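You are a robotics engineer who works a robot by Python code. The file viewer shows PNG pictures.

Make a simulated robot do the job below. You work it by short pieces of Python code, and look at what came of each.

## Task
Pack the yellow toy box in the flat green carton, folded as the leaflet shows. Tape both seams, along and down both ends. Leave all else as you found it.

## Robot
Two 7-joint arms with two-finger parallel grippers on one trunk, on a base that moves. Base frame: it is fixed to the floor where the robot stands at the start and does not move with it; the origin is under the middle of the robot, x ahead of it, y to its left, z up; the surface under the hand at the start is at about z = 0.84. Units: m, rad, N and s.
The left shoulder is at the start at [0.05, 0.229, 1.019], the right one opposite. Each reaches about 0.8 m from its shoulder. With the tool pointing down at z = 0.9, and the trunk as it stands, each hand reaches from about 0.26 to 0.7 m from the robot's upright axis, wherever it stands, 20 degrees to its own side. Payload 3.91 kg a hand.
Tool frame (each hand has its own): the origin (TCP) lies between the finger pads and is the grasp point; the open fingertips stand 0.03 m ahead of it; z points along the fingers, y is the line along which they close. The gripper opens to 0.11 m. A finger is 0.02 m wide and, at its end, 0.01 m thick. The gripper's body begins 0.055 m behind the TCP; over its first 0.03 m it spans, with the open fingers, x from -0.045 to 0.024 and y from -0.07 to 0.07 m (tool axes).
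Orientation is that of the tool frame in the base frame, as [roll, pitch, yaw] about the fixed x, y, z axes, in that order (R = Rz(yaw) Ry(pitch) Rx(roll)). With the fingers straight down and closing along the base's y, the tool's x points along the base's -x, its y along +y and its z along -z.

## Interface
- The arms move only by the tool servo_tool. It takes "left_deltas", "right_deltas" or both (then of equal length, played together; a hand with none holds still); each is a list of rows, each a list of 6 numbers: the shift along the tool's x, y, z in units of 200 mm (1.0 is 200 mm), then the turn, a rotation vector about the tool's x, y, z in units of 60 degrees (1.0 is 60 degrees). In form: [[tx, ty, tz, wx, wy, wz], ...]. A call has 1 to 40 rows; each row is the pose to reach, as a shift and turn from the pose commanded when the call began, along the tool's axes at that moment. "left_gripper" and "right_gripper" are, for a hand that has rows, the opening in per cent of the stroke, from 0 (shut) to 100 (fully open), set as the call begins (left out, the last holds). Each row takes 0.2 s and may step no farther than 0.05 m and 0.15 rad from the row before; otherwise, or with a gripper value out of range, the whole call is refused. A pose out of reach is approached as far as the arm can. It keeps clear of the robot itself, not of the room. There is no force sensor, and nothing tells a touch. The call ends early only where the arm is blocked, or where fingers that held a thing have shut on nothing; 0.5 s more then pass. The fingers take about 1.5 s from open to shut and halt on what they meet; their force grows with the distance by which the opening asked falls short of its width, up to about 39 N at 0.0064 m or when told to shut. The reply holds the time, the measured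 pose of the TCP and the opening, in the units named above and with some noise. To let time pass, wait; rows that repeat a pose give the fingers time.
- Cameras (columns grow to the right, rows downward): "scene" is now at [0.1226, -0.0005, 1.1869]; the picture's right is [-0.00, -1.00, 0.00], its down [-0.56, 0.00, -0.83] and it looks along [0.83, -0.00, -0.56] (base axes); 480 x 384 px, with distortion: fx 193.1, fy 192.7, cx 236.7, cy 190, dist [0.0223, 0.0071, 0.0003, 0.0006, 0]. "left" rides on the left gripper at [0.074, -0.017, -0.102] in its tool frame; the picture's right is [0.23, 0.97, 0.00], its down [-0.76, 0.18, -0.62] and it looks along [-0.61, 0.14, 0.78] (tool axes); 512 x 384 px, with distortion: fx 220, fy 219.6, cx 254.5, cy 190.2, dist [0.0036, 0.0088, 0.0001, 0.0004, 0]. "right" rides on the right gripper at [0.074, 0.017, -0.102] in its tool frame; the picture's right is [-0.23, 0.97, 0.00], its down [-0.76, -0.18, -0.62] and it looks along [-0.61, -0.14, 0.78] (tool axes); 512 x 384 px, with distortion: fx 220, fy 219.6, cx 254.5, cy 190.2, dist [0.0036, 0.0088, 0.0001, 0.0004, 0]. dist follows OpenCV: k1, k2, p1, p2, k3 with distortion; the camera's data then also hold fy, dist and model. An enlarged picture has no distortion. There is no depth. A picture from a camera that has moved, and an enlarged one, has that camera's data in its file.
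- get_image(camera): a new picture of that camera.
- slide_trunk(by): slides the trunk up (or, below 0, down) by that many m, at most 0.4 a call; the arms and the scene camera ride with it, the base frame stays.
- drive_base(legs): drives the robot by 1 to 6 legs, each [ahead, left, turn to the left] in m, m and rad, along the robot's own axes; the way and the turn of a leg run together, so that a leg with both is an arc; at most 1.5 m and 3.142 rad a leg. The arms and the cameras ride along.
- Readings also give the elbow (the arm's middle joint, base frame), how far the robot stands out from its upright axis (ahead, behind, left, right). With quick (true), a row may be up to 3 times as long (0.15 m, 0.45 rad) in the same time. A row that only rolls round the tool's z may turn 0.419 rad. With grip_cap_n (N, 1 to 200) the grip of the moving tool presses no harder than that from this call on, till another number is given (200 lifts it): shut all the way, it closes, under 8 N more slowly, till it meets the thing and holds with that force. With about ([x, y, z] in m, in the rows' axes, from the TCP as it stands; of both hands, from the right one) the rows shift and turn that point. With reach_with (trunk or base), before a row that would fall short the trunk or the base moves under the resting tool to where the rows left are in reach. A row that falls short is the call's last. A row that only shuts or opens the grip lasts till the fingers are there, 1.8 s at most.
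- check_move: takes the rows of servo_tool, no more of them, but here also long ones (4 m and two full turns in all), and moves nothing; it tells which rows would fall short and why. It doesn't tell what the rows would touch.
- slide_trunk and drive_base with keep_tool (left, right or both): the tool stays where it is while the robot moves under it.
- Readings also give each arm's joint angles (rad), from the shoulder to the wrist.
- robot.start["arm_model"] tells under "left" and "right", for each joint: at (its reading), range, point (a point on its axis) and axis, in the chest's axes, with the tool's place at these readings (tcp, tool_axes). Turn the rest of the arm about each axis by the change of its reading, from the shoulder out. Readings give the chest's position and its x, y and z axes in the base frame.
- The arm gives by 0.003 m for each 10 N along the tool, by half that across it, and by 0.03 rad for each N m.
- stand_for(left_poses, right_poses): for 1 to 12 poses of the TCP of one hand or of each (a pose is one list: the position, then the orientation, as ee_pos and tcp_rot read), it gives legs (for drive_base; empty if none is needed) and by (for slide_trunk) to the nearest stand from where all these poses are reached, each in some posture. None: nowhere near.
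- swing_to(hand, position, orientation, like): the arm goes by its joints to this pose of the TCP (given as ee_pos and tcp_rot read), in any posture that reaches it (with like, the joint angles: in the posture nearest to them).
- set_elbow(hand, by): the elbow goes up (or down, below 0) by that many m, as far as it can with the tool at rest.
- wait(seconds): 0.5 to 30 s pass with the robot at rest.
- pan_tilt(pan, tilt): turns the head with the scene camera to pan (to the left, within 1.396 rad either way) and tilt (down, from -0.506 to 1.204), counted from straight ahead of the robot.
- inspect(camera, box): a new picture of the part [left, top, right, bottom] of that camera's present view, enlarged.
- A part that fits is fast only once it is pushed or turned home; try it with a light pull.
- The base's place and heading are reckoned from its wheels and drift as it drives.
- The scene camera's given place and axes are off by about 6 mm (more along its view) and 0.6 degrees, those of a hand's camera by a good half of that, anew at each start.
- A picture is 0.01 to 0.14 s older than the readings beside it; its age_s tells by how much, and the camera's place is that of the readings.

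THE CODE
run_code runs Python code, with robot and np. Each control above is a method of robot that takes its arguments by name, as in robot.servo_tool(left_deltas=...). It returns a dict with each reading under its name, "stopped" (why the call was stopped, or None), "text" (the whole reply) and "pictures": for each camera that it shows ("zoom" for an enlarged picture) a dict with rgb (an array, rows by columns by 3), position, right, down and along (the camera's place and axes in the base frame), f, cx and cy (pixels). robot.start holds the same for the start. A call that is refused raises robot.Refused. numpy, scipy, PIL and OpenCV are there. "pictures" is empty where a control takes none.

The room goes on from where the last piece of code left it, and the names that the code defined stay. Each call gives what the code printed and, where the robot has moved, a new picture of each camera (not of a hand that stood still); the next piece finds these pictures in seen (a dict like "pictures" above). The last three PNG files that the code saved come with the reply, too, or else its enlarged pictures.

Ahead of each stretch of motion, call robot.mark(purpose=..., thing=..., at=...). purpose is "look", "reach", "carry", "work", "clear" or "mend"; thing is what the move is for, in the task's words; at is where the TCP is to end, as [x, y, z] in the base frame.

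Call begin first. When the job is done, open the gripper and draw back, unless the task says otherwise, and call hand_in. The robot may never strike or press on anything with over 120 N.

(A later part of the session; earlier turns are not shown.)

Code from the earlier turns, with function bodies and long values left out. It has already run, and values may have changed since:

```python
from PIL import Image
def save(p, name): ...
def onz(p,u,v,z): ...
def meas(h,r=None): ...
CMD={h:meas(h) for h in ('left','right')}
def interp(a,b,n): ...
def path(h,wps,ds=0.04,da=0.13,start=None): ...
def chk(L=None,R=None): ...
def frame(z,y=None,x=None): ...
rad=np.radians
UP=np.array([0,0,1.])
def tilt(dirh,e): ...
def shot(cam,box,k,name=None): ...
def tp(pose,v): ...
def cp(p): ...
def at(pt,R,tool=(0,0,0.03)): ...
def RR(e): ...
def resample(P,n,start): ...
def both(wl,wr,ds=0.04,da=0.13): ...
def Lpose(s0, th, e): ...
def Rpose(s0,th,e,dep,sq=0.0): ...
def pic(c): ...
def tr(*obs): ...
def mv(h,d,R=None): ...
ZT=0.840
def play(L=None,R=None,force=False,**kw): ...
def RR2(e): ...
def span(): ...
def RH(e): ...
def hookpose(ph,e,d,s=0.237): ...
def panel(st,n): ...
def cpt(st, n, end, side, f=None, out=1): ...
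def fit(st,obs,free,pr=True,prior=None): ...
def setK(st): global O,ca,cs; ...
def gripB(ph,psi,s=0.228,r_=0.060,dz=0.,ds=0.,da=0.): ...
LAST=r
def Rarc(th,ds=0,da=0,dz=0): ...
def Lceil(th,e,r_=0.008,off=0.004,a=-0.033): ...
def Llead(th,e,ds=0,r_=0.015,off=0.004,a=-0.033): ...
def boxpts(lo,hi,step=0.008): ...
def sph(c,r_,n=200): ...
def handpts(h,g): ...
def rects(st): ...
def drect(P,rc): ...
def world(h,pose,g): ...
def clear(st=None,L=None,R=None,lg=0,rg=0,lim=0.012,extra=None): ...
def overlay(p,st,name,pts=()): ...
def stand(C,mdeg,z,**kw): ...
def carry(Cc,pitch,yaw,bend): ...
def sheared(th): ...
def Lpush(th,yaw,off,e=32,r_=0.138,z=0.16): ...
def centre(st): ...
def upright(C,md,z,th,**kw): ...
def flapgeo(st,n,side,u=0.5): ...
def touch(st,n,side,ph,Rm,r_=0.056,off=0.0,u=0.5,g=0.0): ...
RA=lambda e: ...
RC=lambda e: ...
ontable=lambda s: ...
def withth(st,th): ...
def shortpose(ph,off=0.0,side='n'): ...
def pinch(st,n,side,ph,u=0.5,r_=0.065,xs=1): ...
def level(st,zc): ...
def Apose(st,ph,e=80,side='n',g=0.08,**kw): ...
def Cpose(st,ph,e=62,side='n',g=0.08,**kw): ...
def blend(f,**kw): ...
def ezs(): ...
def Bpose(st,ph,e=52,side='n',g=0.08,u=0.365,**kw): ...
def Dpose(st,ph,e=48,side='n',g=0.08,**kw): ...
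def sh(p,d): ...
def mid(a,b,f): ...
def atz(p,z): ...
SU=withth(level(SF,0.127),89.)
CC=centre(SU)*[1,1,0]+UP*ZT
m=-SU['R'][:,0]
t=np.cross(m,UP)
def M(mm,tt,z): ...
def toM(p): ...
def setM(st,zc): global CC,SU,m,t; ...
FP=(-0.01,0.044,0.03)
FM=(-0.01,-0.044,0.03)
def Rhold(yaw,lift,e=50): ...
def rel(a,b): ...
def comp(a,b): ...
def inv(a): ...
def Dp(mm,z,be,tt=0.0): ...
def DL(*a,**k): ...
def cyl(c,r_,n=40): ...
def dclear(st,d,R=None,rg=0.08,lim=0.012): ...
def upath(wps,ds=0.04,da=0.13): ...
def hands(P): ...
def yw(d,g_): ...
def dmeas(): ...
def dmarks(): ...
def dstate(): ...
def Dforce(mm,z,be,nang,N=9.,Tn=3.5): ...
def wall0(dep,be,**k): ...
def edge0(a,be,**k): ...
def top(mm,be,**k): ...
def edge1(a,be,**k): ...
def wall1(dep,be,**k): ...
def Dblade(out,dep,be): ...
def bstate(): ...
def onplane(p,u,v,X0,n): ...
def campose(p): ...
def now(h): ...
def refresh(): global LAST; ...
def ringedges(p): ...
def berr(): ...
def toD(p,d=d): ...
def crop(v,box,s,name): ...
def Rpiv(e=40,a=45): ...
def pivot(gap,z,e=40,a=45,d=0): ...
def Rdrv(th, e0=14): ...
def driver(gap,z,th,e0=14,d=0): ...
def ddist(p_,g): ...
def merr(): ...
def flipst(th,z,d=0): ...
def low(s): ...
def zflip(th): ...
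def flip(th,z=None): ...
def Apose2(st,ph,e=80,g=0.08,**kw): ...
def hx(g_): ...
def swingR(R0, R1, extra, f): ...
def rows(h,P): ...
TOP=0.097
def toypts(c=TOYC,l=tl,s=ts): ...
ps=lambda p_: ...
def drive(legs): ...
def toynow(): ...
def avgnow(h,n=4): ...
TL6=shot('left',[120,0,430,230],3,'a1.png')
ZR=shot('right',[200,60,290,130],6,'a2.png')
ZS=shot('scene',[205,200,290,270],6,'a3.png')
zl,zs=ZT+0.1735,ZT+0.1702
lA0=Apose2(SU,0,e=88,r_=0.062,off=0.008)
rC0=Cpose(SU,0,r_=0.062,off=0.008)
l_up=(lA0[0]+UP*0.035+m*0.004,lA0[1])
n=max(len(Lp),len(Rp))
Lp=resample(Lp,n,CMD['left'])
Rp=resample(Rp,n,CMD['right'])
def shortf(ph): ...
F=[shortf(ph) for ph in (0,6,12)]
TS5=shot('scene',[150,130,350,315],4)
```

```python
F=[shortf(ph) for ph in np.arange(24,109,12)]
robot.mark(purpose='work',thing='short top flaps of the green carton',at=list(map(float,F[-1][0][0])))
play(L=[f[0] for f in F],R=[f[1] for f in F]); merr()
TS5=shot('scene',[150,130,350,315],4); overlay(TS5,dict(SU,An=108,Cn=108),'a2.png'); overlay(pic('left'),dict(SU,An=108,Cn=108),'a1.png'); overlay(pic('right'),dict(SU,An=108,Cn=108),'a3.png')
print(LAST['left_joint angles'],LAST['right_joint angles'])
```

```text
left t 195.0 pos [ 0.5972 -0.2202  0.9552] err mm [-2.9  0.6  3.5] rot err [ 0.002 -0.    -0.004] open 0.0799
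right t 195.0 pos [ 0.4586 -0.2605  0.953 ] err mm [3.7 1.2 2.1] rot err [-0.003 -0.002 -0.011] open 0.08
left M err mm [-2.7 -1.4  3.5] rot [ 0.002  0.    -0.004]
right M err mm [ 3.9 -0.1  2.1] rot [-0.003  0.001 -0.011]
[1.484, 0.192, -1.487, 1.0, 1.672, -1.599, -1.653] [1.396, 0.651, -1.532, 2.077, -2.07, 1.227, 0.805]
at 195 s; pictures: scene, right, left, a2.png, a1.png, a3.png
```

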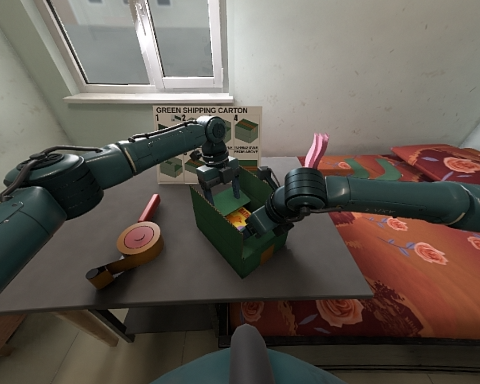

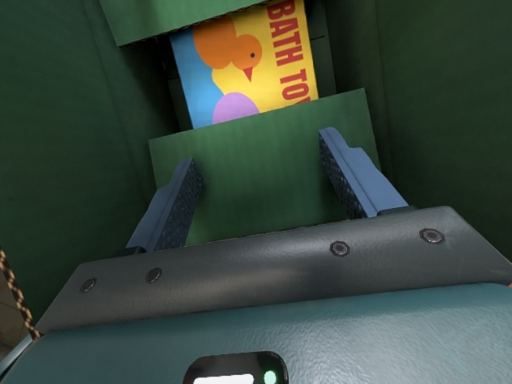

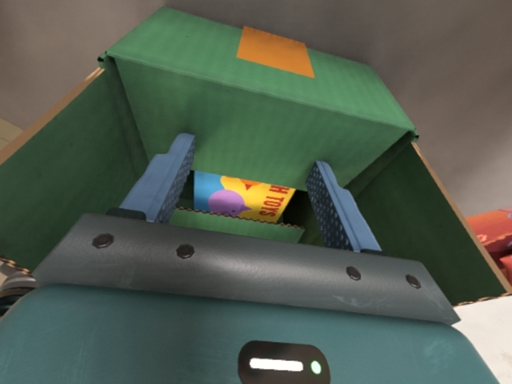

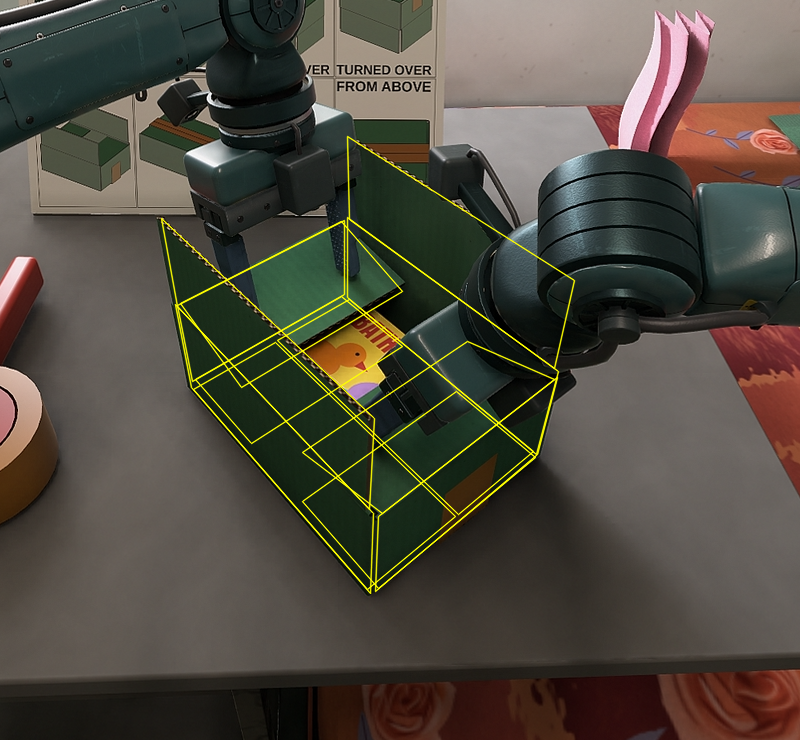

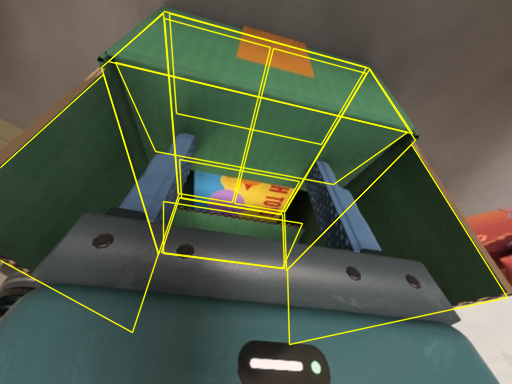

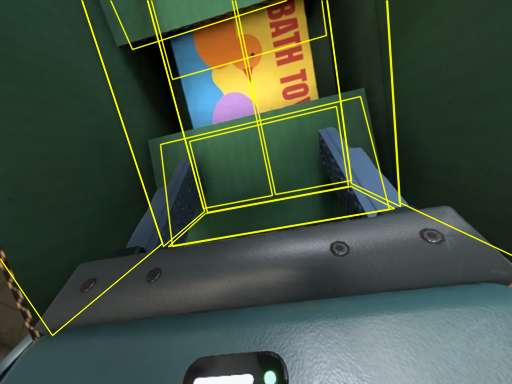

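```python
RH_=frame(tilt(-t,82),x=-t)
hold_up=at(M(0,0.02,0.152),RH_); lD0=Dpose(SU,0,e=52,r_=0.056,off=0.010)
l0,r0=CMD['left'],CMD['right']
l1=at(M(0.088,-0.002,0.15),l0[1]); l2=at(M(0.085,-0.02,0.197),mid(l0,lD0,0.15)[1]); l3=at(M(0.035,-0.10,0.2),mid(l0,lD0,0.75)[1])
r1=at(M(-0.088,0,0.148),r0[1]); r2=at(M(-0.075,0.003,0.158),mid(r0,hold_up,0.15)[1]); r3=at(M(-0.025,0.012,0.16),mid(r0,hold_up,0.75)[1])
Lp,Rp=both([l1,l2,l3,lD0],[r1,r2,r3,hold_up],ds=0.03,da=0.14)
S55=dict(SU,An=55,Cn=55)
for a,b in zip(Lp,Rp): print(toM(a[0]).round(3),clear(S55,a,b,lg=0.08,rg=0.11))
print(chk(Lp,Rp))
hold=at(M(0,0.02,TOP-0.007),RH_)
for ph in (0,30,45,60,75,90): print(ph,clear(dict(SU,An=92,Cn=92,Dn=ph),Dpose(SU,ph,e=52-7*ph/90,r_=0.056-0.006*ph/90),hold,lg=0.08,rg=0.11))
```

```text
[ 0.08  -0.001  0.134] [('ltip', 'An', -2), ('lshank', 'An', 5), ('rtip', 'Cn', -1), ('rshank', 'Bn', 8), ('rshank', 'Cn', 9), ('rshank', 'Dn', 9)]
[ 0.087 -0.001  0.157] [('ltip', 'An', 7), ('rtip', 'Cn', 9), ('rshank', 'Bn', 8), ('rshank', 'Dn', 9)]
[ 0.094 -0.002  0.179] [('rshank', 'Bn', 8), ('rshank', 'Dn', 9)]
[ 0.093 -0.013  0.203] [('rtip', 'Bn', 11), ('rshank', 'Bn', 5), ('rshank', 'Dn', 10)]
[ 0.092 -0.023  0.226] [('rtip', 'Bn', 9), ('rshank', 'Bn', 4)]
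[ 0.085 -0.036  0.226] [('rtip', 'Bn', 9), ('rshank', 'Bn', 5)]
[ 0.077 -0.05   0.226] [('rtip', 'Bn', 11), ('rshank', 'Bn', 7)]
[ 0.07  -0.063  0.226] [('rshank', 'Bn', 10)]
[ 0.062 -0.076  0.226] []
[ 0.055 -0.089  0.226] []
[ 0.047 -0.102  0.225] []
[ 0.039 -0.115  0.225] []
[ 0.026 -0.117  0.208] []
[ 0.013 -0.118  0.191] [('ltip', 'Dn', 4)]
[ 0.    -0.119  0.173] [('ltip', 'Dn', 11)]
every row is in reach
0 [('ltip', 'Dn', 0), ('rtip', 'An', -2), ('rtip', 'Cn', -2), ('rbody', 'Bn', 6)]
30 [('ltip', 'Dn', 0), ('rtip', 'An', -2), ('rtip', 'Cn', -2), ('rbody', 'Bn', 6), ('lbody', 'rcam', 15)]
45 [('ltip', 'Dn', 0), ('rtip', 'An', -2), ('rtip', 'Cn', -2), ('rbody', 'Bn', 6), ('lbody', 'rcam', 10)]
60 [('ltip', 'Dn', 0), ('rtip', 'An', -2), ('rtip', 'Cn', -2), ('rbody', 'Bn', 6), ('lbody', 'rcam', 13)]
75 [('ltip', 'Dn', 0), ('rtip', 'An', -2), ('rtip', 'Cn', -2), ('rbody', 'Bn', 6), ('lbody', 'rcam', 19)]
90 [('ltip', 'An', 5), ('ltip', 'Cn', 5), ('ltip', 'Dn', 0), ('rtip', 'An', -2), ('rtip', 'Cn', -2), ('rtip', 'Dn', 10), ('rbody', 'Bn', 6)]
at 195 s; pictures: scene
```

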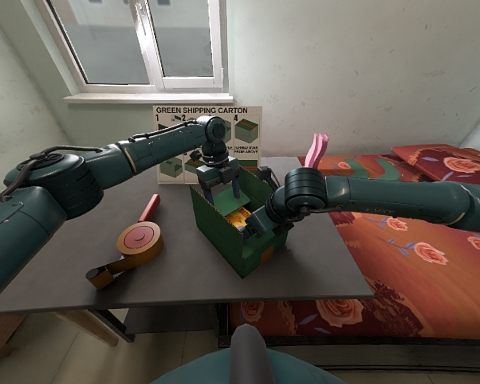

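```python
RH_=frame(tilt(-t,81),x=-t)
hold_up=at(M(0,0.019,0.150),RH_); lD0=Dpose(SU,0,e=43,r_=0.056,off=0.010)
l1=at(M(0.090,-0.001,0.15),l0[1]); l2=at(M(0.085,-0.02,0.197),mid(l0,lD0,0.15)[1]); l3=at(M(0.035,-0.112,0.2),mid(l0,lD0,0.78)[1])
r1=at(M(-0.090,0,0.148),r0[1]); r2=at(M(-0.077,0.0,0.158),mid(r0,hold_up,0.15)[1]); r3=at(M(-0.025,0.007,0.16),mid(r0,hold_up,0.75)[1])
Lp,Rp=both([l1,l2,l3,lD0],[r1,r2,r3,hold_up],ds=0.03,da=0.14)
for a,b in zip(Lp,Rp): print(toM(a[0]).round(3),clear(S55,a,b,lg=0.08,rg=0.11,lim=0.009))
robot.mark(purpose='reach',thing='long top flaps of the green carton',at=list(map(float,lD0[0])))
play(L=Lp,R=Rp,rg=100); merr()
TS5=shot('scene',[150,130,350,315],4); overlay(TS5,S55,'a2.png'); overlay(pic('right'),S55,'a3.png')
```

```text
[ 0.08  -0.     0.134] [('ltip', 'An', -1), ('lshank', 'An', 5), ('rtip', 'Cn', -2), ('rshank', 'Bn', 8), ('rshank', 'Dn', 9)]
[ 0.088 -0.001  0.157] [('ltip', 'An', 8), ('rshank', 'Bn', 8), ('rshank', 'Dn', 9)]
[ 0.096 -0.001  0.179] [('rshank', 'Bn', 8), ('rshank', 'Dn', 9)]
[ 0.095 -0.012  0.203] [('rshank', 'Bn', 7), ('rshank', 'Dn', 9)]
[ 0.093 -0.024  0.226] [('rshank', 'Bn', 7)]
[ 0.086 -0.037  0.225] [('rshank', 'Bn', 7)]
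[ 0.08  -0.05   0.225] []
[ 0.073 -0.064  0.225] []
[ 0.066 -0.077  0.224] []
[ 0.06  -0.091  0.224] []
[ 0.053 -0.104  0.224] []
[ 0.046 -0.117  0.223] []
[ 0.04  -0.131  0.223] []
[ 0.027 -0.128  0.205] []
[ 0.013 -0.125  0.188] []
[ 0.    -0.122  0.17 ] []
left t 198.6 pos [ 0.4958 -0.1217  1.0097] err mm [-2.1  1.2 -0.3] rot err [ 0.006 -0.01  -0.001] open 0.0799
right t 198.6 pos [ 0.5388 -0.2641  1.0177] err mm [ 1.8 -0.9 -1.9] rot err [-0.003  0.012 -0.007] open 0.11
left M err mm [-1.7 -1.8 -0.3] rot [ 0.003  0.011 -0.001]
right M err mm [ 1.5  1.4 -1.9] rot [-0.    -0.012 -0.007]
at 199 s; pictures: scene, right, left, a2.png, a3.png
```

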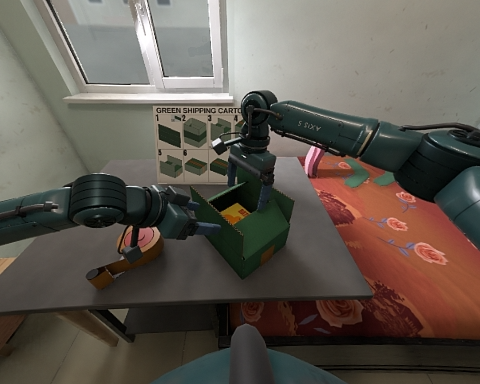

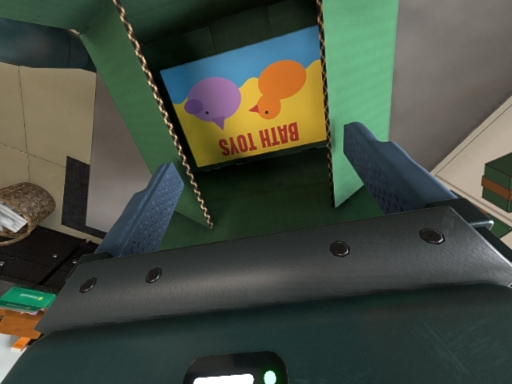

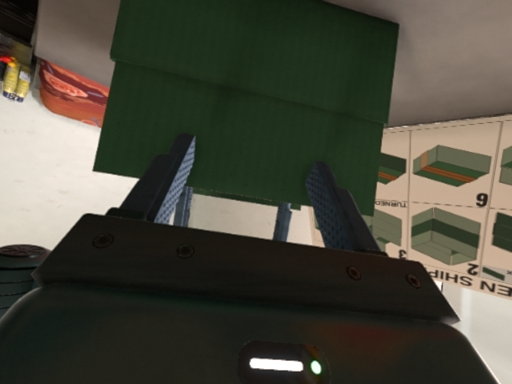

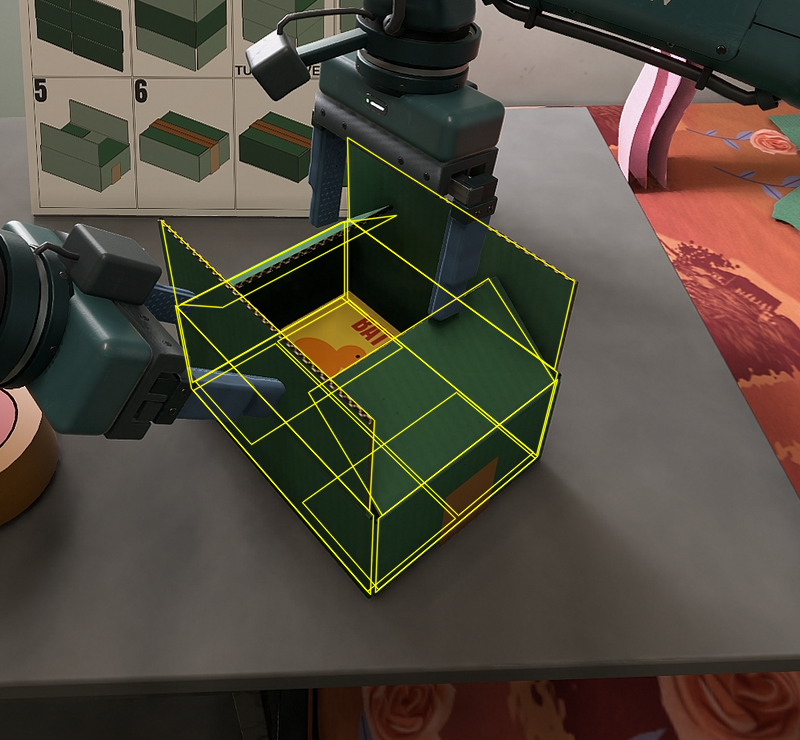

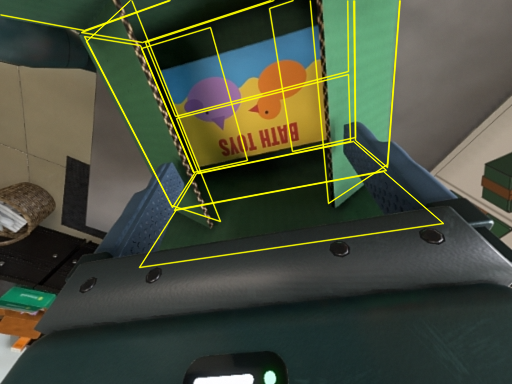

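```python
hold=at(M(-0.001,0.019,TOP-0.006),RH_)
Rp=interp(CMD['right'],hold,4)
Df=lambda ph,**k: Dpose(SU,ph,e=43-3*ph/90,r_=0.056-0.006*ph/90,**k)
Lp=[CMD['left']]*3+[Df(0,off=0.004)]+[Df(ph) for ph in (3,14,26,38,50,62,73,83,90)]
robot.mark(purpose='work',thing='long top flaps of the green carton',at=list(map(float,Lp[-1][0])))
play(L=Lp,R=Rp); merr()
S_=dict(SU,An=91,Cn=91,Dn=90)
TS5=shot('scene',[150,130,350,315],4); overlay(TS5,S_,'a2.png'); overlay(pic('right'),S_,'a3.png'); overlay(pic('left'),S_,'a1.png')
```

```text
left t 201.5 pos [ 0.5171 -0.1876  0.9673] err mm [0.9 0.3 5.2] rot err [-0.009 -0.006 -0.001] open 0.0799
right t 201.5 pos [ 0.5392 -0.266   0.9628] err mm [ 3.2 -2.5  2.2] rot err [-0.006 -0.    -0.016] open 0.11
left M err mm [ 0.9 -0.   5.2] rot [-0.01   0.003 -0.001]
right M err mm [2.4 3.3 2.2] rot [-0.006 -0.002 -0.016]
at 202 s; pictures: scene, right, left, a2.png, a3.png, a1.png
```

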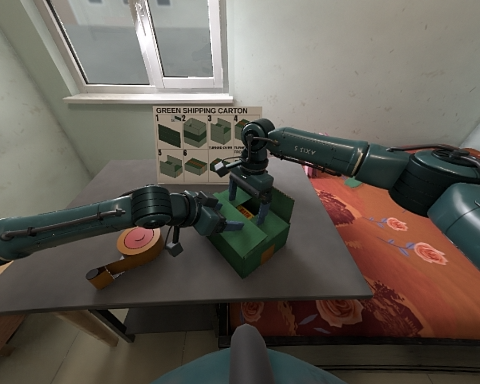

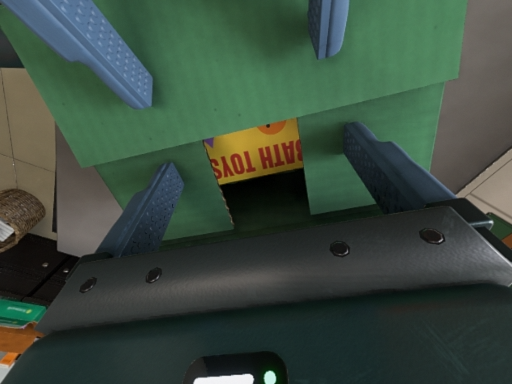

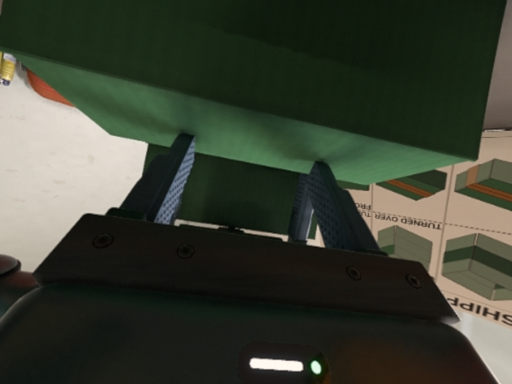

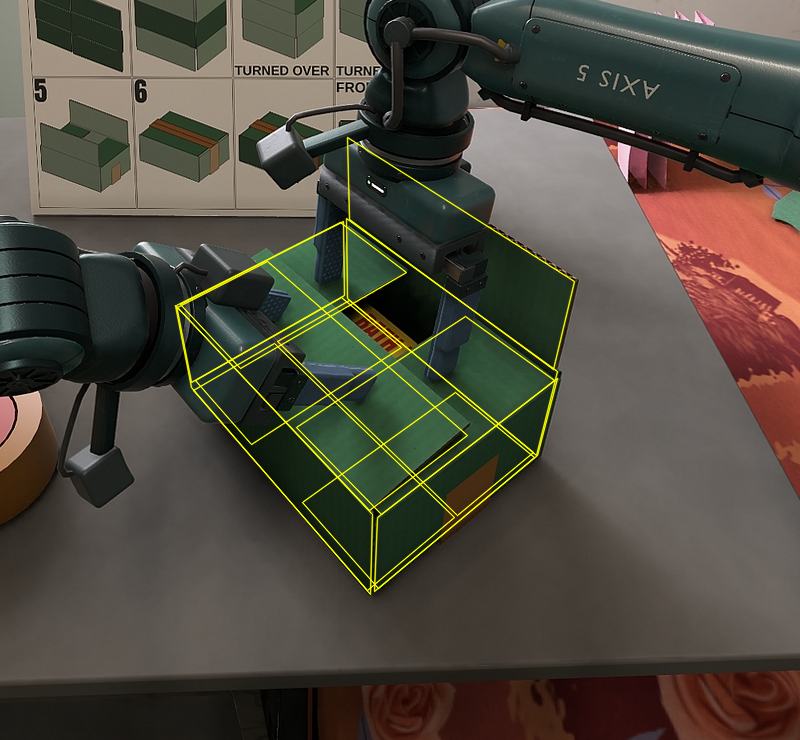

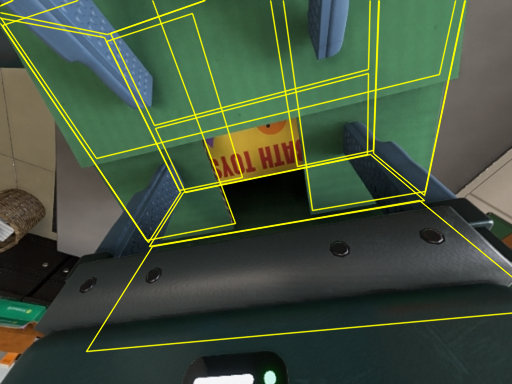

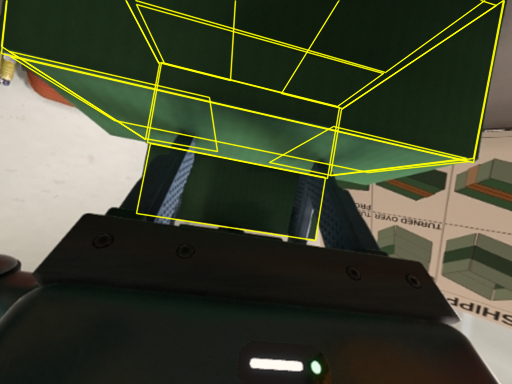

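```python
pr_=pic('right')
for a,b in [((79,167),(470,426)),((459,78),(265,249))]:
    X,e=tr((pr_,)+a,(TS5,)+b); print(toM(X).round(4),e)
print('left tip',toM(tp(meas('left'),[0.01,0,0.03])))
r0=CMD['right']; rB0=Bpose(SU,0,e=69,u=0.41,r_=0.058,off=0.008)
r1=at(M(0,0.019,0.15),RH_); r2=at(M(0.005,0.04,0.19),mid(r0,rB0,0.2)[1]); r3=at(M(0.018,0.102,0.19),mid(r0,rB0,0.7)[1])
Rp=[r0]+path('right',[r1,r2,r3,rB0+(0.02,)],ds=0.032)
Lp=[sh(CMD['left'],-UP*0.006),sh(CMD['left'],-UP*0.009)]
for b in Rp: print(toM(b[0]).round(3),[c for c in clear(S_,Lp[-1],b,lg=0.08,rg=0.1) if c[0][0]=='r' or c[1][0]=='r'])
print(chk(None,Rp))
play(L=Lp,R=Rp[:3]); play(R=Rp[3:],rg=73); merr()
TS5=shot('scene',[150,130,350,315],4); overlay(TS5,S_,'a2.png'); overlay(pic('right'),S_,'a3.png'); overlay(pic('left'),S_,'a1.png')
```

```text
[-0.1085 -0.0021  0.1057] 0.9
[0.1125 0.0016 0.1003] 0.3
left tip [ 0.0014 -0.0376  0.1005]
[-0.001  0.024  0.121] [('rtip', 'An', -2), ('rtip', 'Cn', -2), ('rtip', 'Dn', 9), ('rbody', 'Bn', 6)]
[-0.     0.024  0.15 ] []
[0.    0.024 0.18 ] []
[0.002 0.035 0.2  ] []
[0.005 0.046 0.219] []
[0.009 0.068 0.219] []
[0.014 0.089 0.219] []
[0.018 0.111 0.219] []
[0.019 0.111 0.199] [('rtip', 'Bn', 10)]
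[0.02  0.111 0.18 ] [('rtip', 'Bn', 9)]
every row is in reach
left t 203.3 pos [ 0.5155 -0.1864  0.9603] err mm [-0.7  1.5  7.2] rot err [-0.014 -0.008 -0.002] open 0.0799
right t 203.3 pos [ 0.5375 -0.2648  1.0206] err mm [ 0.5 -1.6  1. ] rot err [-0.003  0.005 -0.012] open 0.11
right t 205.3 pos [ 0.5802 -0.3422  1.0189] err mm [ 0.6 -0.  -0.6] rot err [-0.004  0.009 -0.008] open 0.0801
left M err mm [-0.3 -1.5  7.2] rot [-0.015  0.004 -0.002]
right M err mm [ 0.6  0.2 -0.6] rot [-0.001 -0.01  -0.008]
at 205 s; pictures: scene, right, left, a2.png, a3.png, a1.png
```

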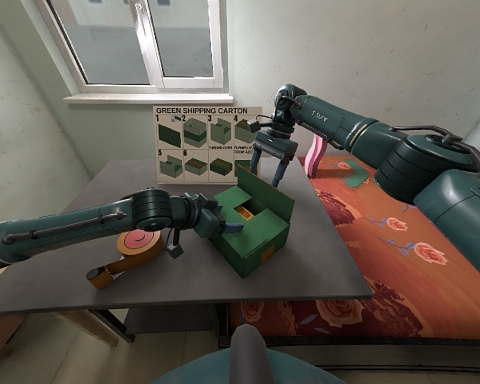

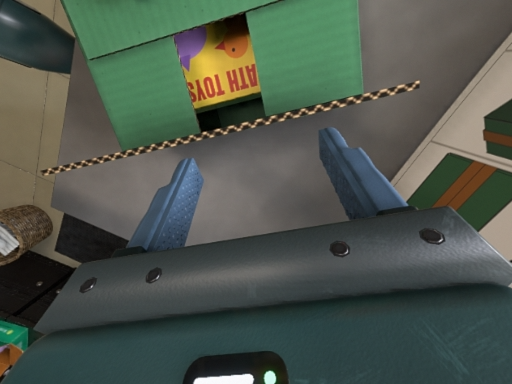

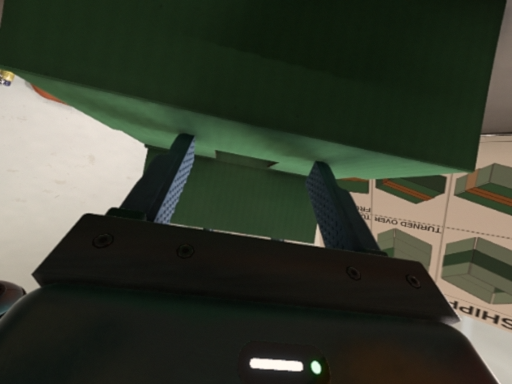

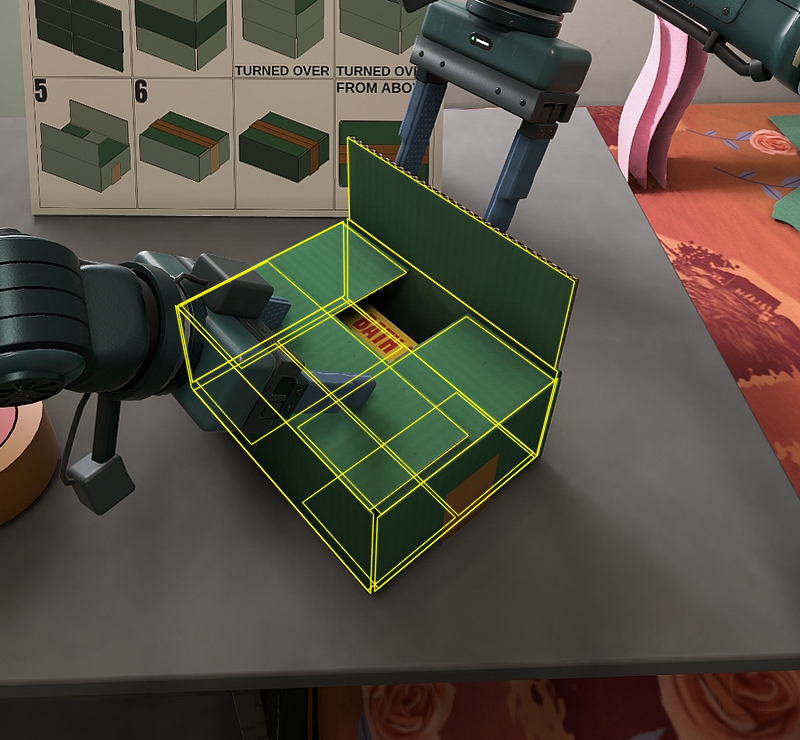

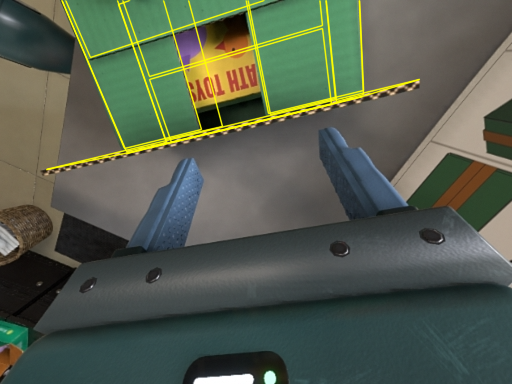

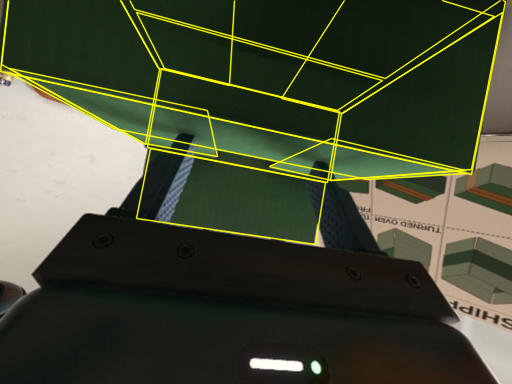

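```python
TOP=0.0955
Bf=lambda ph,**k: Bpose(SU,ph,e=np.interp(ph,[0,25,90],[69,66,50]),u=0.41,r_=0.058+0.005*ph/90,**k)
Rp=[Bf(ph) for ph in (1,12,24,36,48,60,71,81,89)]
c_=toM(tp(Bf(90),FP)); print(c_)
Rp+=[at(M(c_[0],c_[1],TOP-0.003),Rhold(0,0),FP)]
for ph in (48,71,89): print([c for c in clear(dict(S_,Bn=ph),CMD['left'],Bf(ph),lg=0.08,rg=0.08)])
robot.mark(purpose='work',thing='long top flaps of the green carton',at=list(map(float,Rp[-1][0])))
play(R=Rp); merr()
print(toM(tp(meas('right'),FP)),toM(tp(meas('right'),FM)),toM(tp(meas('left'),(0.01,0.044,0.03))),toM(tp(meas('left'),(0.01,-0.044,0.03))))
S_=dict(SU,An=90,Cn=90,Dn=90,Bn=90)
TS5=shot('scene',[150,130,350,315],4,'a2.png'); TR5=shot('right',[0,0,510,290],2,'a3.png'); overlay(pic('left'),S_,'a1.png')
```

```text
[0.0636 0.0261 0.0952]
[('ltip', 'An', -2), ('ltip', 'Cn', -2), ('ltip', 'Dn', -1), ('lshank', 'An', 9), ('lshank', 'Cn', 9), ('lshank', 'Dn', 5), ('rtip', 'Bn', 0)]
[('ltip', 'An', -2), ('ltip', 'Cn', -2), ('ltip', 'Dn', -1), ('lshank', 'An', 9), ('lshank', 'Cn', 9), ('lshank', 'Dn', 5), ('rtip', 'Bn', 0)]
[('ltip', 'An', -2), ('ltip', 'Cn', -2), ('ltip', 'Dn', -1), ('lshank', 'An', 9), ('lshank', 'Cn', 9), ('lshank', 'Dn', 5), ('rtip', 'An', 5), ('rtip', 'Bn', 0), ('rtip', 'Cn', 6)]
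right t 207.5 pos [ 0.5625 -0.2729  0.9622] err mm [ 2.9 -1.5  0.3] rot err [-0.007  0.003 -0.009] open 0.0801
left M err mm [-0.2 -0.8  3.9] rot [-0.003  0.009 -0.001]
right M err mm [2.4 2.2 0.3] rot [-0.006 -0.005 -0.009]
[0.0659 0.0289 0.0925] [-0.0221  0.0281  0.0929] [ 0.0444 -0.0385  0.0905] [-0.0436 -0.0386  0.0897]
at 208 s; pictures: scene, right, left, a2.png, a3.png, a1.png
```

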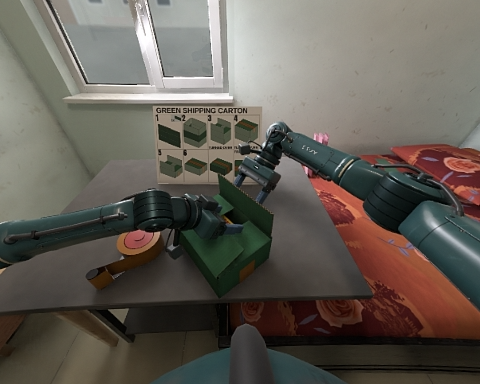

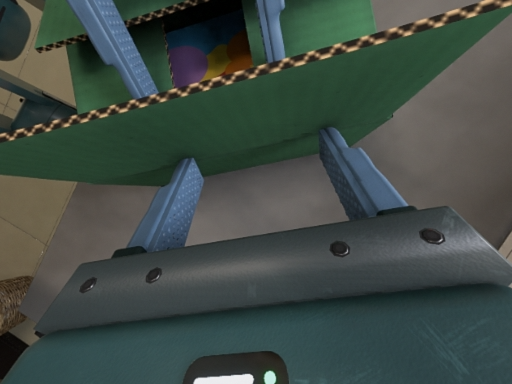

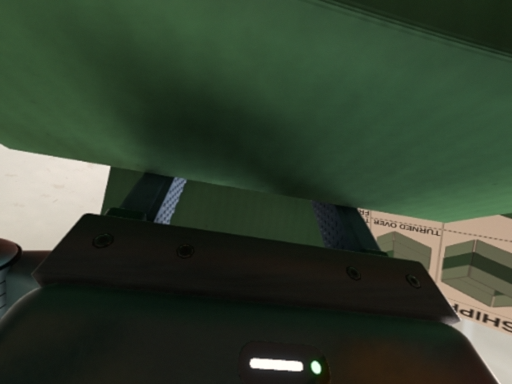

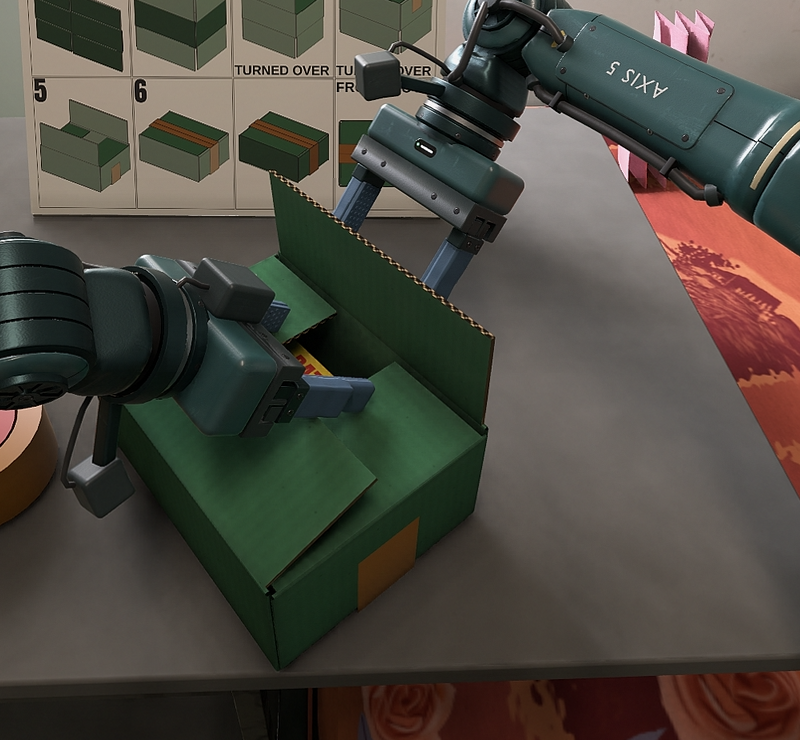

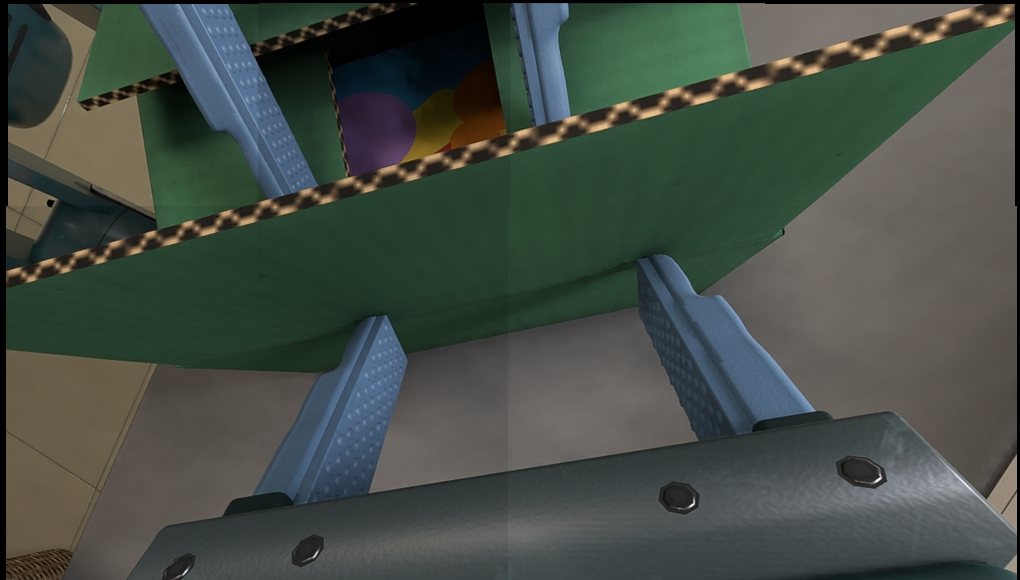

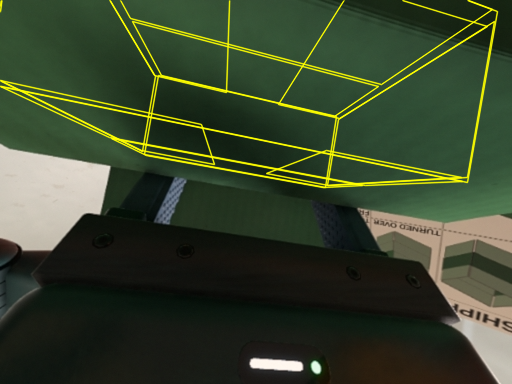

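```python
SU0=dict(SU); CC0=CC.copy(); m0=m.copy(); t0=t.copy()
obs=[(TS5,271,171,('B',0,'n',1,.5)),(TS5,492,337,('B',1,'n',1,.5)),(TS5,375,480,('D',0,'n',1,1)),(TS5,279,669,('D',0,'f',None,1)),(TS5,475,513,('C',0,'f',None,1)),(TS5,487,430,('B',1,'n',None,1)),(TS5,267,592,('D',0,'n',None,1)),
     (TS5,336,311,('A',1,'n',1,1)),(TS5,395,362,('C',0,'n',1,1)),(TR5,79,101,('D',0,'n',1,1)),(TR5,784,231,('B',0,'n',None,1))]
S4=fit(dict(SU,p=SU['p']-t*0.055,An=90,Cn=90,Dn=70,Bn=15),obs,['An','Bn','Cn','Dn'],prior=ontable)
print(toM(centre(S4)),np.degrees(np.arctan2(-S4['R'][1,0],-S4['R'][0,0]))+22)
overlay(TS5,S4,'a2.png'); overlay(TR5,S4,'a3.png'); ZS=shot('scene',[205,160,290,250],6,'a1.png')
```

```text
res [0.9 0.4 1.6 1.7 2.1 2.9 2.3 0.8 1.3 0.5 0.7]
{'An': np.float64(91.058), 'Bn': np.float64(2.0102), 'Cn': np.float64(91.64), 'Dn': np.float64(71.6926)} p [ 0.5962 -0.0661  0.8877] rpy [ -89.8545    0.1252 -164.2841]
[ 0.0009 -0.0705  0.0477] 37.71594578419268
at 208 s; pictures: a2.png, a3.png, a1.png
```

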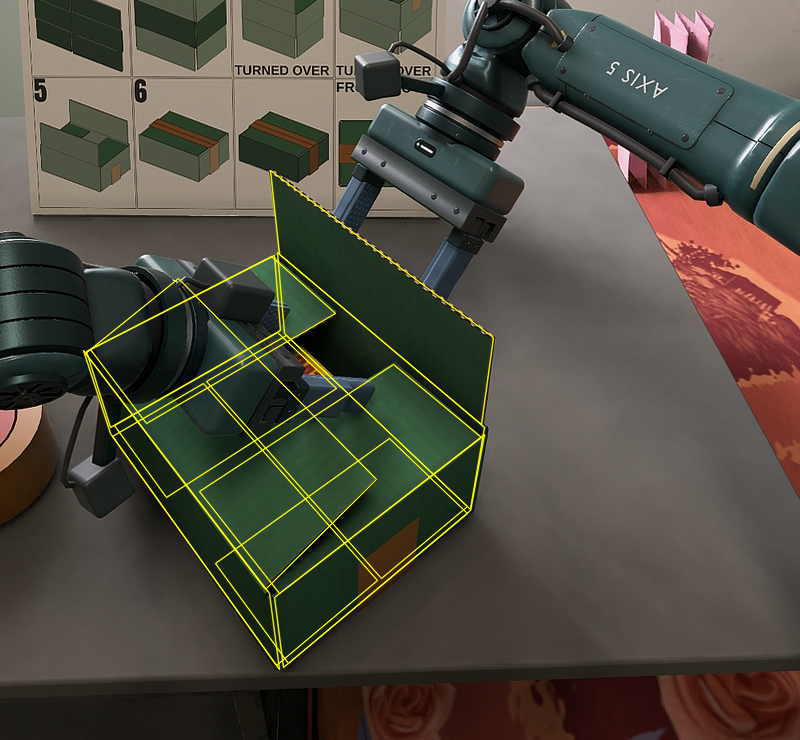

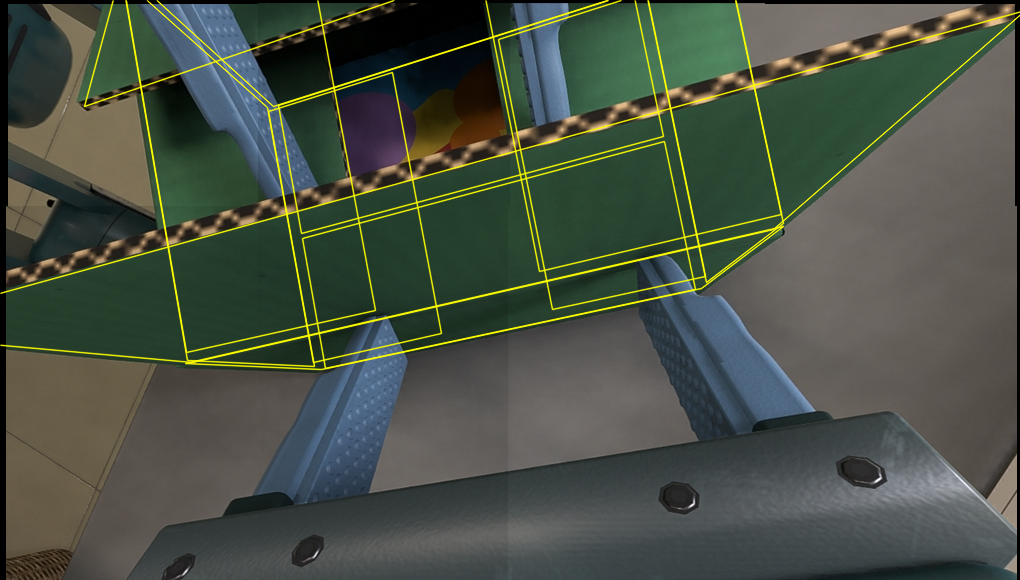

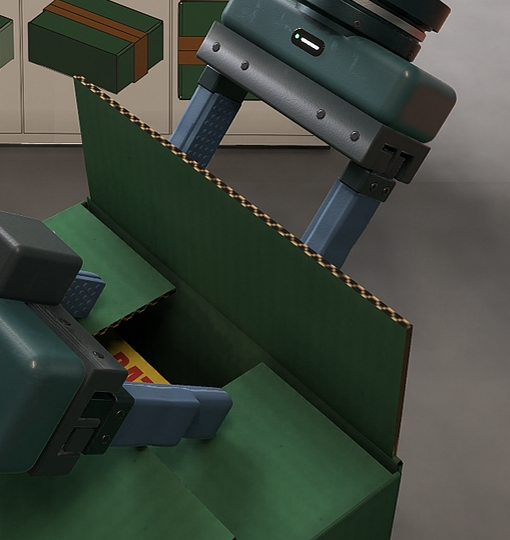

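```python
S4['th']=90.; setM(S4,0.0475)
GS=0.08; ES=48
RS=frame(tilt(t,ES),x=-m); sy=np.sign(RS[2,1]); UT=(0,sy*GS/2,0.03); LT=(0,-sy*GS/2,0.03)
def strad(ph,r_=0.0575,dz=0.,mm=0.02):
    c=M(mm,-0.0815,TOP-0.002); fd=UP*np.cos(rad(ph))+t*np.sin(rad(ph)); fn=-t*np.cos(rad(ph))+UP*np.sin(rad(ph))
    return at(c+fd*r_+fn*0.0017+UP*dz,RS,UT)
print(toM(tp(strad(90),UT)),toM(tp(strad(90),LT)))
l0=CMD['left']; W1=sh(l0,-t*0.005+UP*0.016); W2=sh(l0,-t*0.020+UP*0.038); W3=sh(l0,-t*0.042+UP*0.078)
pre_=strad(26); W4=at(M(0.008,-0.062,0.165),mid(l0,pre_,0.25)[1])
Lp=path('left',[W1+(0.012,),W2+(0.016,),W3+(0.025,),W4,pre_],da=0.14)
for a in Lp: print(toM(tp(a,(0,0,0.03))).round(3),[c for c in clear(dict(SU,Dn=40),a,CMD['right'],lg=GS,rg=0.08) if c[0][0]=='l'],round(ddist(a,GS),3))
print(chk(Lp+[strad(90)]))
for ph in (0,30,60,90): print(ph,[c for c in clear(dict(SU,Dn=90,Bn=ph),strad(90),Bf(ph),lg=GS,rg=0.08,lim=0.015) if c[1][0]=='r' or c[1]=='Bn'])
print(ddist(strad(90),GS),[c for c in clear(None,strad(90),at(M(0.067,0.026,TOP),Rhold(32,0),FP),lg=GS,rg=0.08,lim=0.015)])
```

```text
[ 0.02   -0.024   0.0952] [ 0.02   -0.0835  0.0417]
[-0.     0.037  0.102] [('ltip', 'An', 3), ('ltip', 'Cn', 4), ('lshank', 'Dn', -2), ('lbody', 'Dn', -2)] 0.104
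[-0.     0.034  0.11 ] [('ltip', 'An', 11), ('lshank', 'Dn', -1), ('lbody', 'Dn', 5)] 0.108
[-0.     0.027  0.121] [('lshank', 'Dn', 2)] 0.114
[-0.     0.019  0.132] [('lshank', 'Dn', 2)] 0.121
[-0.     0.008  0.152] [('lshank', 'Dn', 11)] 0.135
[-0.    -0.003  0.172] [] 0.151
[ 0.002 -0.023  0.17 ] [('ltip', 'Dn', 3)] 0.144
[ 0.005 -0.042  0.167] [] 0.127
[ 0.008 -0.062  0.165] [] 0.111
[ 0.01  -0.065  0.16 ] [] 0.103
[ 0.011 -0.068  0.155] [] 0.096
[ 0.012 -0.071  0.15 ] [] 0.09
[ 0.014 -0.073  0.145] [] 0.085
[ 0.015 -0.076  0.139] [] 0.079
[ 0.016 -0.079  0.134] [] 0.074
[ 0.018 -0.082  0.129] [] 0.07
[ 0.019 -0.085  0.124] [] 0.068
[ 0.02  -0.088  0.119] [] 0.068
every row is in reach
0 [('rtip', 'Bn', 0), ('rshank', 'Bn', 8)]
30 [('rtip', 'Bn', 0)]
60 [('rtip', 'Bn', 0)]
90 [('rtip', 'Bn', 0)]
0.03894234708219287 [('ltip', 'rtip', 6), ('ltip', 'rshank', 20), ('lshank', 'rtip', 10), ('lshank', 'rshank', 16)]
at 208 s; pictures: scene
```

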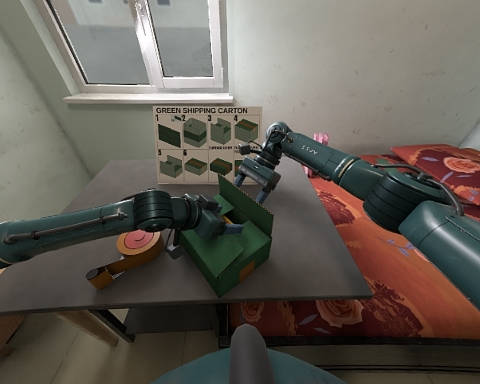

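```python
MS=0.027
W3=sh(l0,-t*0.042+UP*0.086); pre_=strad(28,mm=MS); W4=at(M(0.008,-0.062,0.17),mid(l0,pre_,0.25)[1])
Lp=path('left',[W1+(0.012,),W2+(0.016,),W3+(0.027,),W4,pre_],da=0.14)
robot.mark(purpose='mend',thing='long top flaps of the green carton',at=list(map(float,strad(90,mm=MS)[0])))
play(L=Lp); merr()
S_=dict(SU,Dn=40,An=88,Cn=88)
TS5=shot('scene',[130,130,330,315],4,'a1.png'); overlay(TS5,S_,'a2.png'); overlay(pic('left'),S_,'a3.png')
```

```text
left t 211.6 pos [ 0.5091 -0.0616  0.9825] err mm [-0.5  1.5  1.9] rot err [ 0.007 -0.    -0.002] open 0.0799
left M err mm [-0.1 -1.6  1.9] rot [ 0.006  0.002 -0.002]
right M err mm [ 2.2  2.5 -1. ] rot [-0.008 -0.004 -0.013]
at 212 s; pictures: scene, left, a1.png, a2.png, a3.png
```

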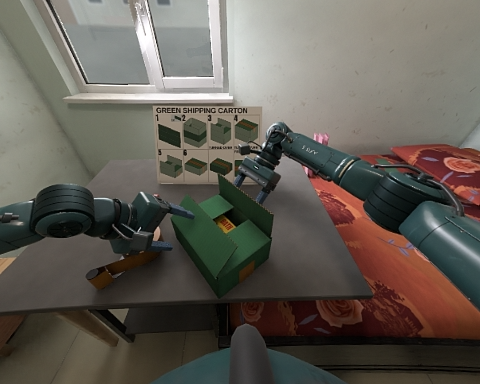

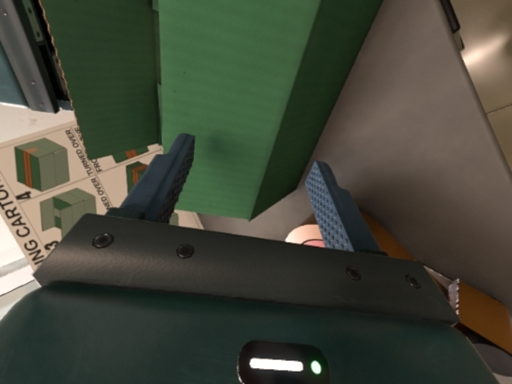

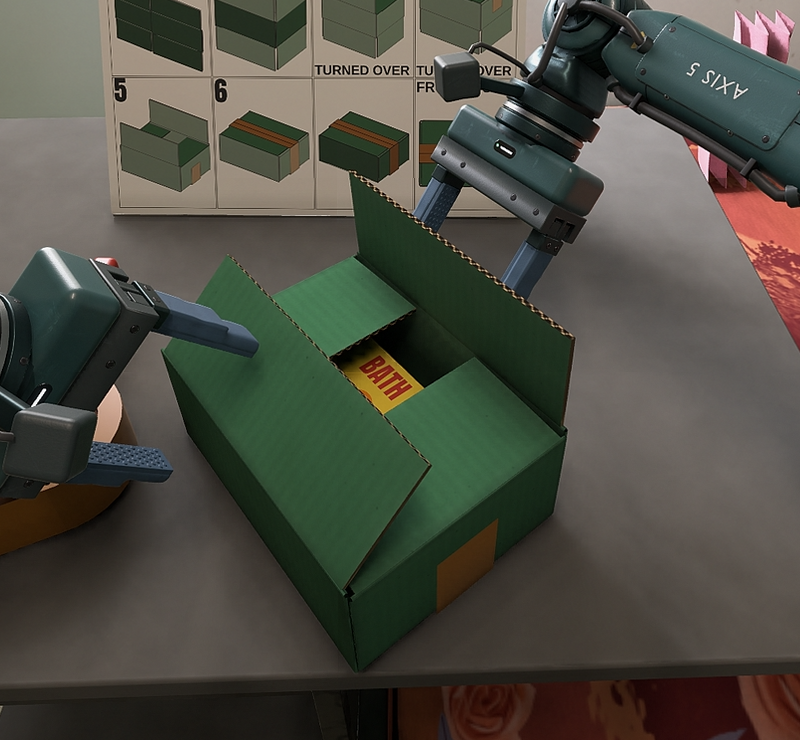

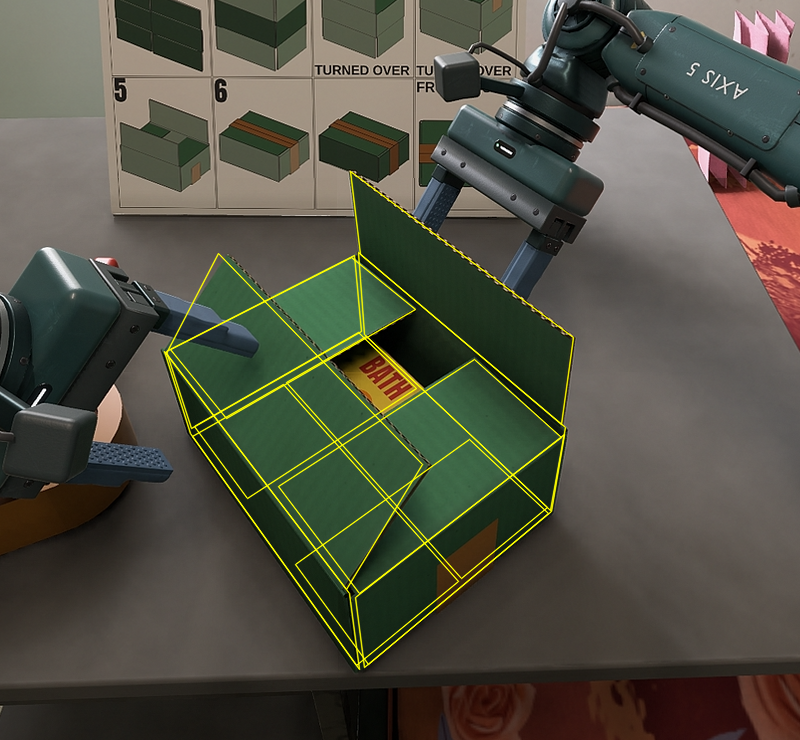

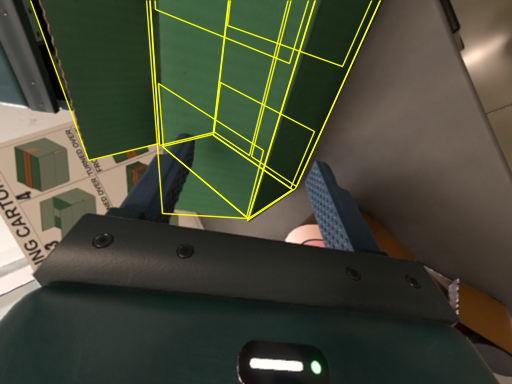

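```python
DB=t*0.0705
Lp=[strad(ph,mm=MS,dz=dz) for ph,dz in ((42,0),(55,-0.001),(68,-0.003),(80,-0.005),(90,-0.0065))]
Lp+=interp(Lp[-1],sh(Lp[-1],DB+t*0.002),6)
r0=CMD['right']; rB0=sh(Bf(0,off=0.003),DB)
Rp=[r0]*5+interp(r0,rB0,6)
play(L=Lp,R=Rp); merr()
SB=dict(SU,p=SU['p']+DB,Dn=90,An=90,Cn=90)
print(toM(tp(meas('left'),UT)-DB),toM(tp(meas('left'),LT)-DB))
TS5=shot('scene',[150,130,350,315],4,'a1.png'); overlay(TS5,SB,'a2.png'); TL5=pic('left'); TR5=pic('right'); overlay(TL5,SB,'b.png'); overlay(TR5,SB,'c.png')
Image.fromarray(np.hstack([np.array(Image.open('b.png')),np.array(Image.open('c.png'))])).save('a3.png'); save(TS5,'a1.png'); overlay(TS5,SB,'a2.png')
```

```text
left t 214.3 pos [ 0.5357 -0.1604  0.9296] err mm [-2.2  3.3  5.4] rot err [-0.012 -0.011 -0.005] open 0.0808
right t 214.3 pos [ 0.5803 -0.3399  1.0182] err mm [ 1.7 -2.7 -1.3] rot err [-0.005 -0.001 -0.014] open 0.0801
left M err mm [-1.2 -3.8  5.4] rot [-0.015  0.007 -0.005]
right M err mm [ 0.9  3.  -1.3] rot [-0.005 -0.001 -0.014]
[ 0.0255 -0.0259  0.0948] [ 0.0261 -0.0845  0.0404]
at 214 s; pictures: scene, right, left, a3.png, a1.png, a2.png
```

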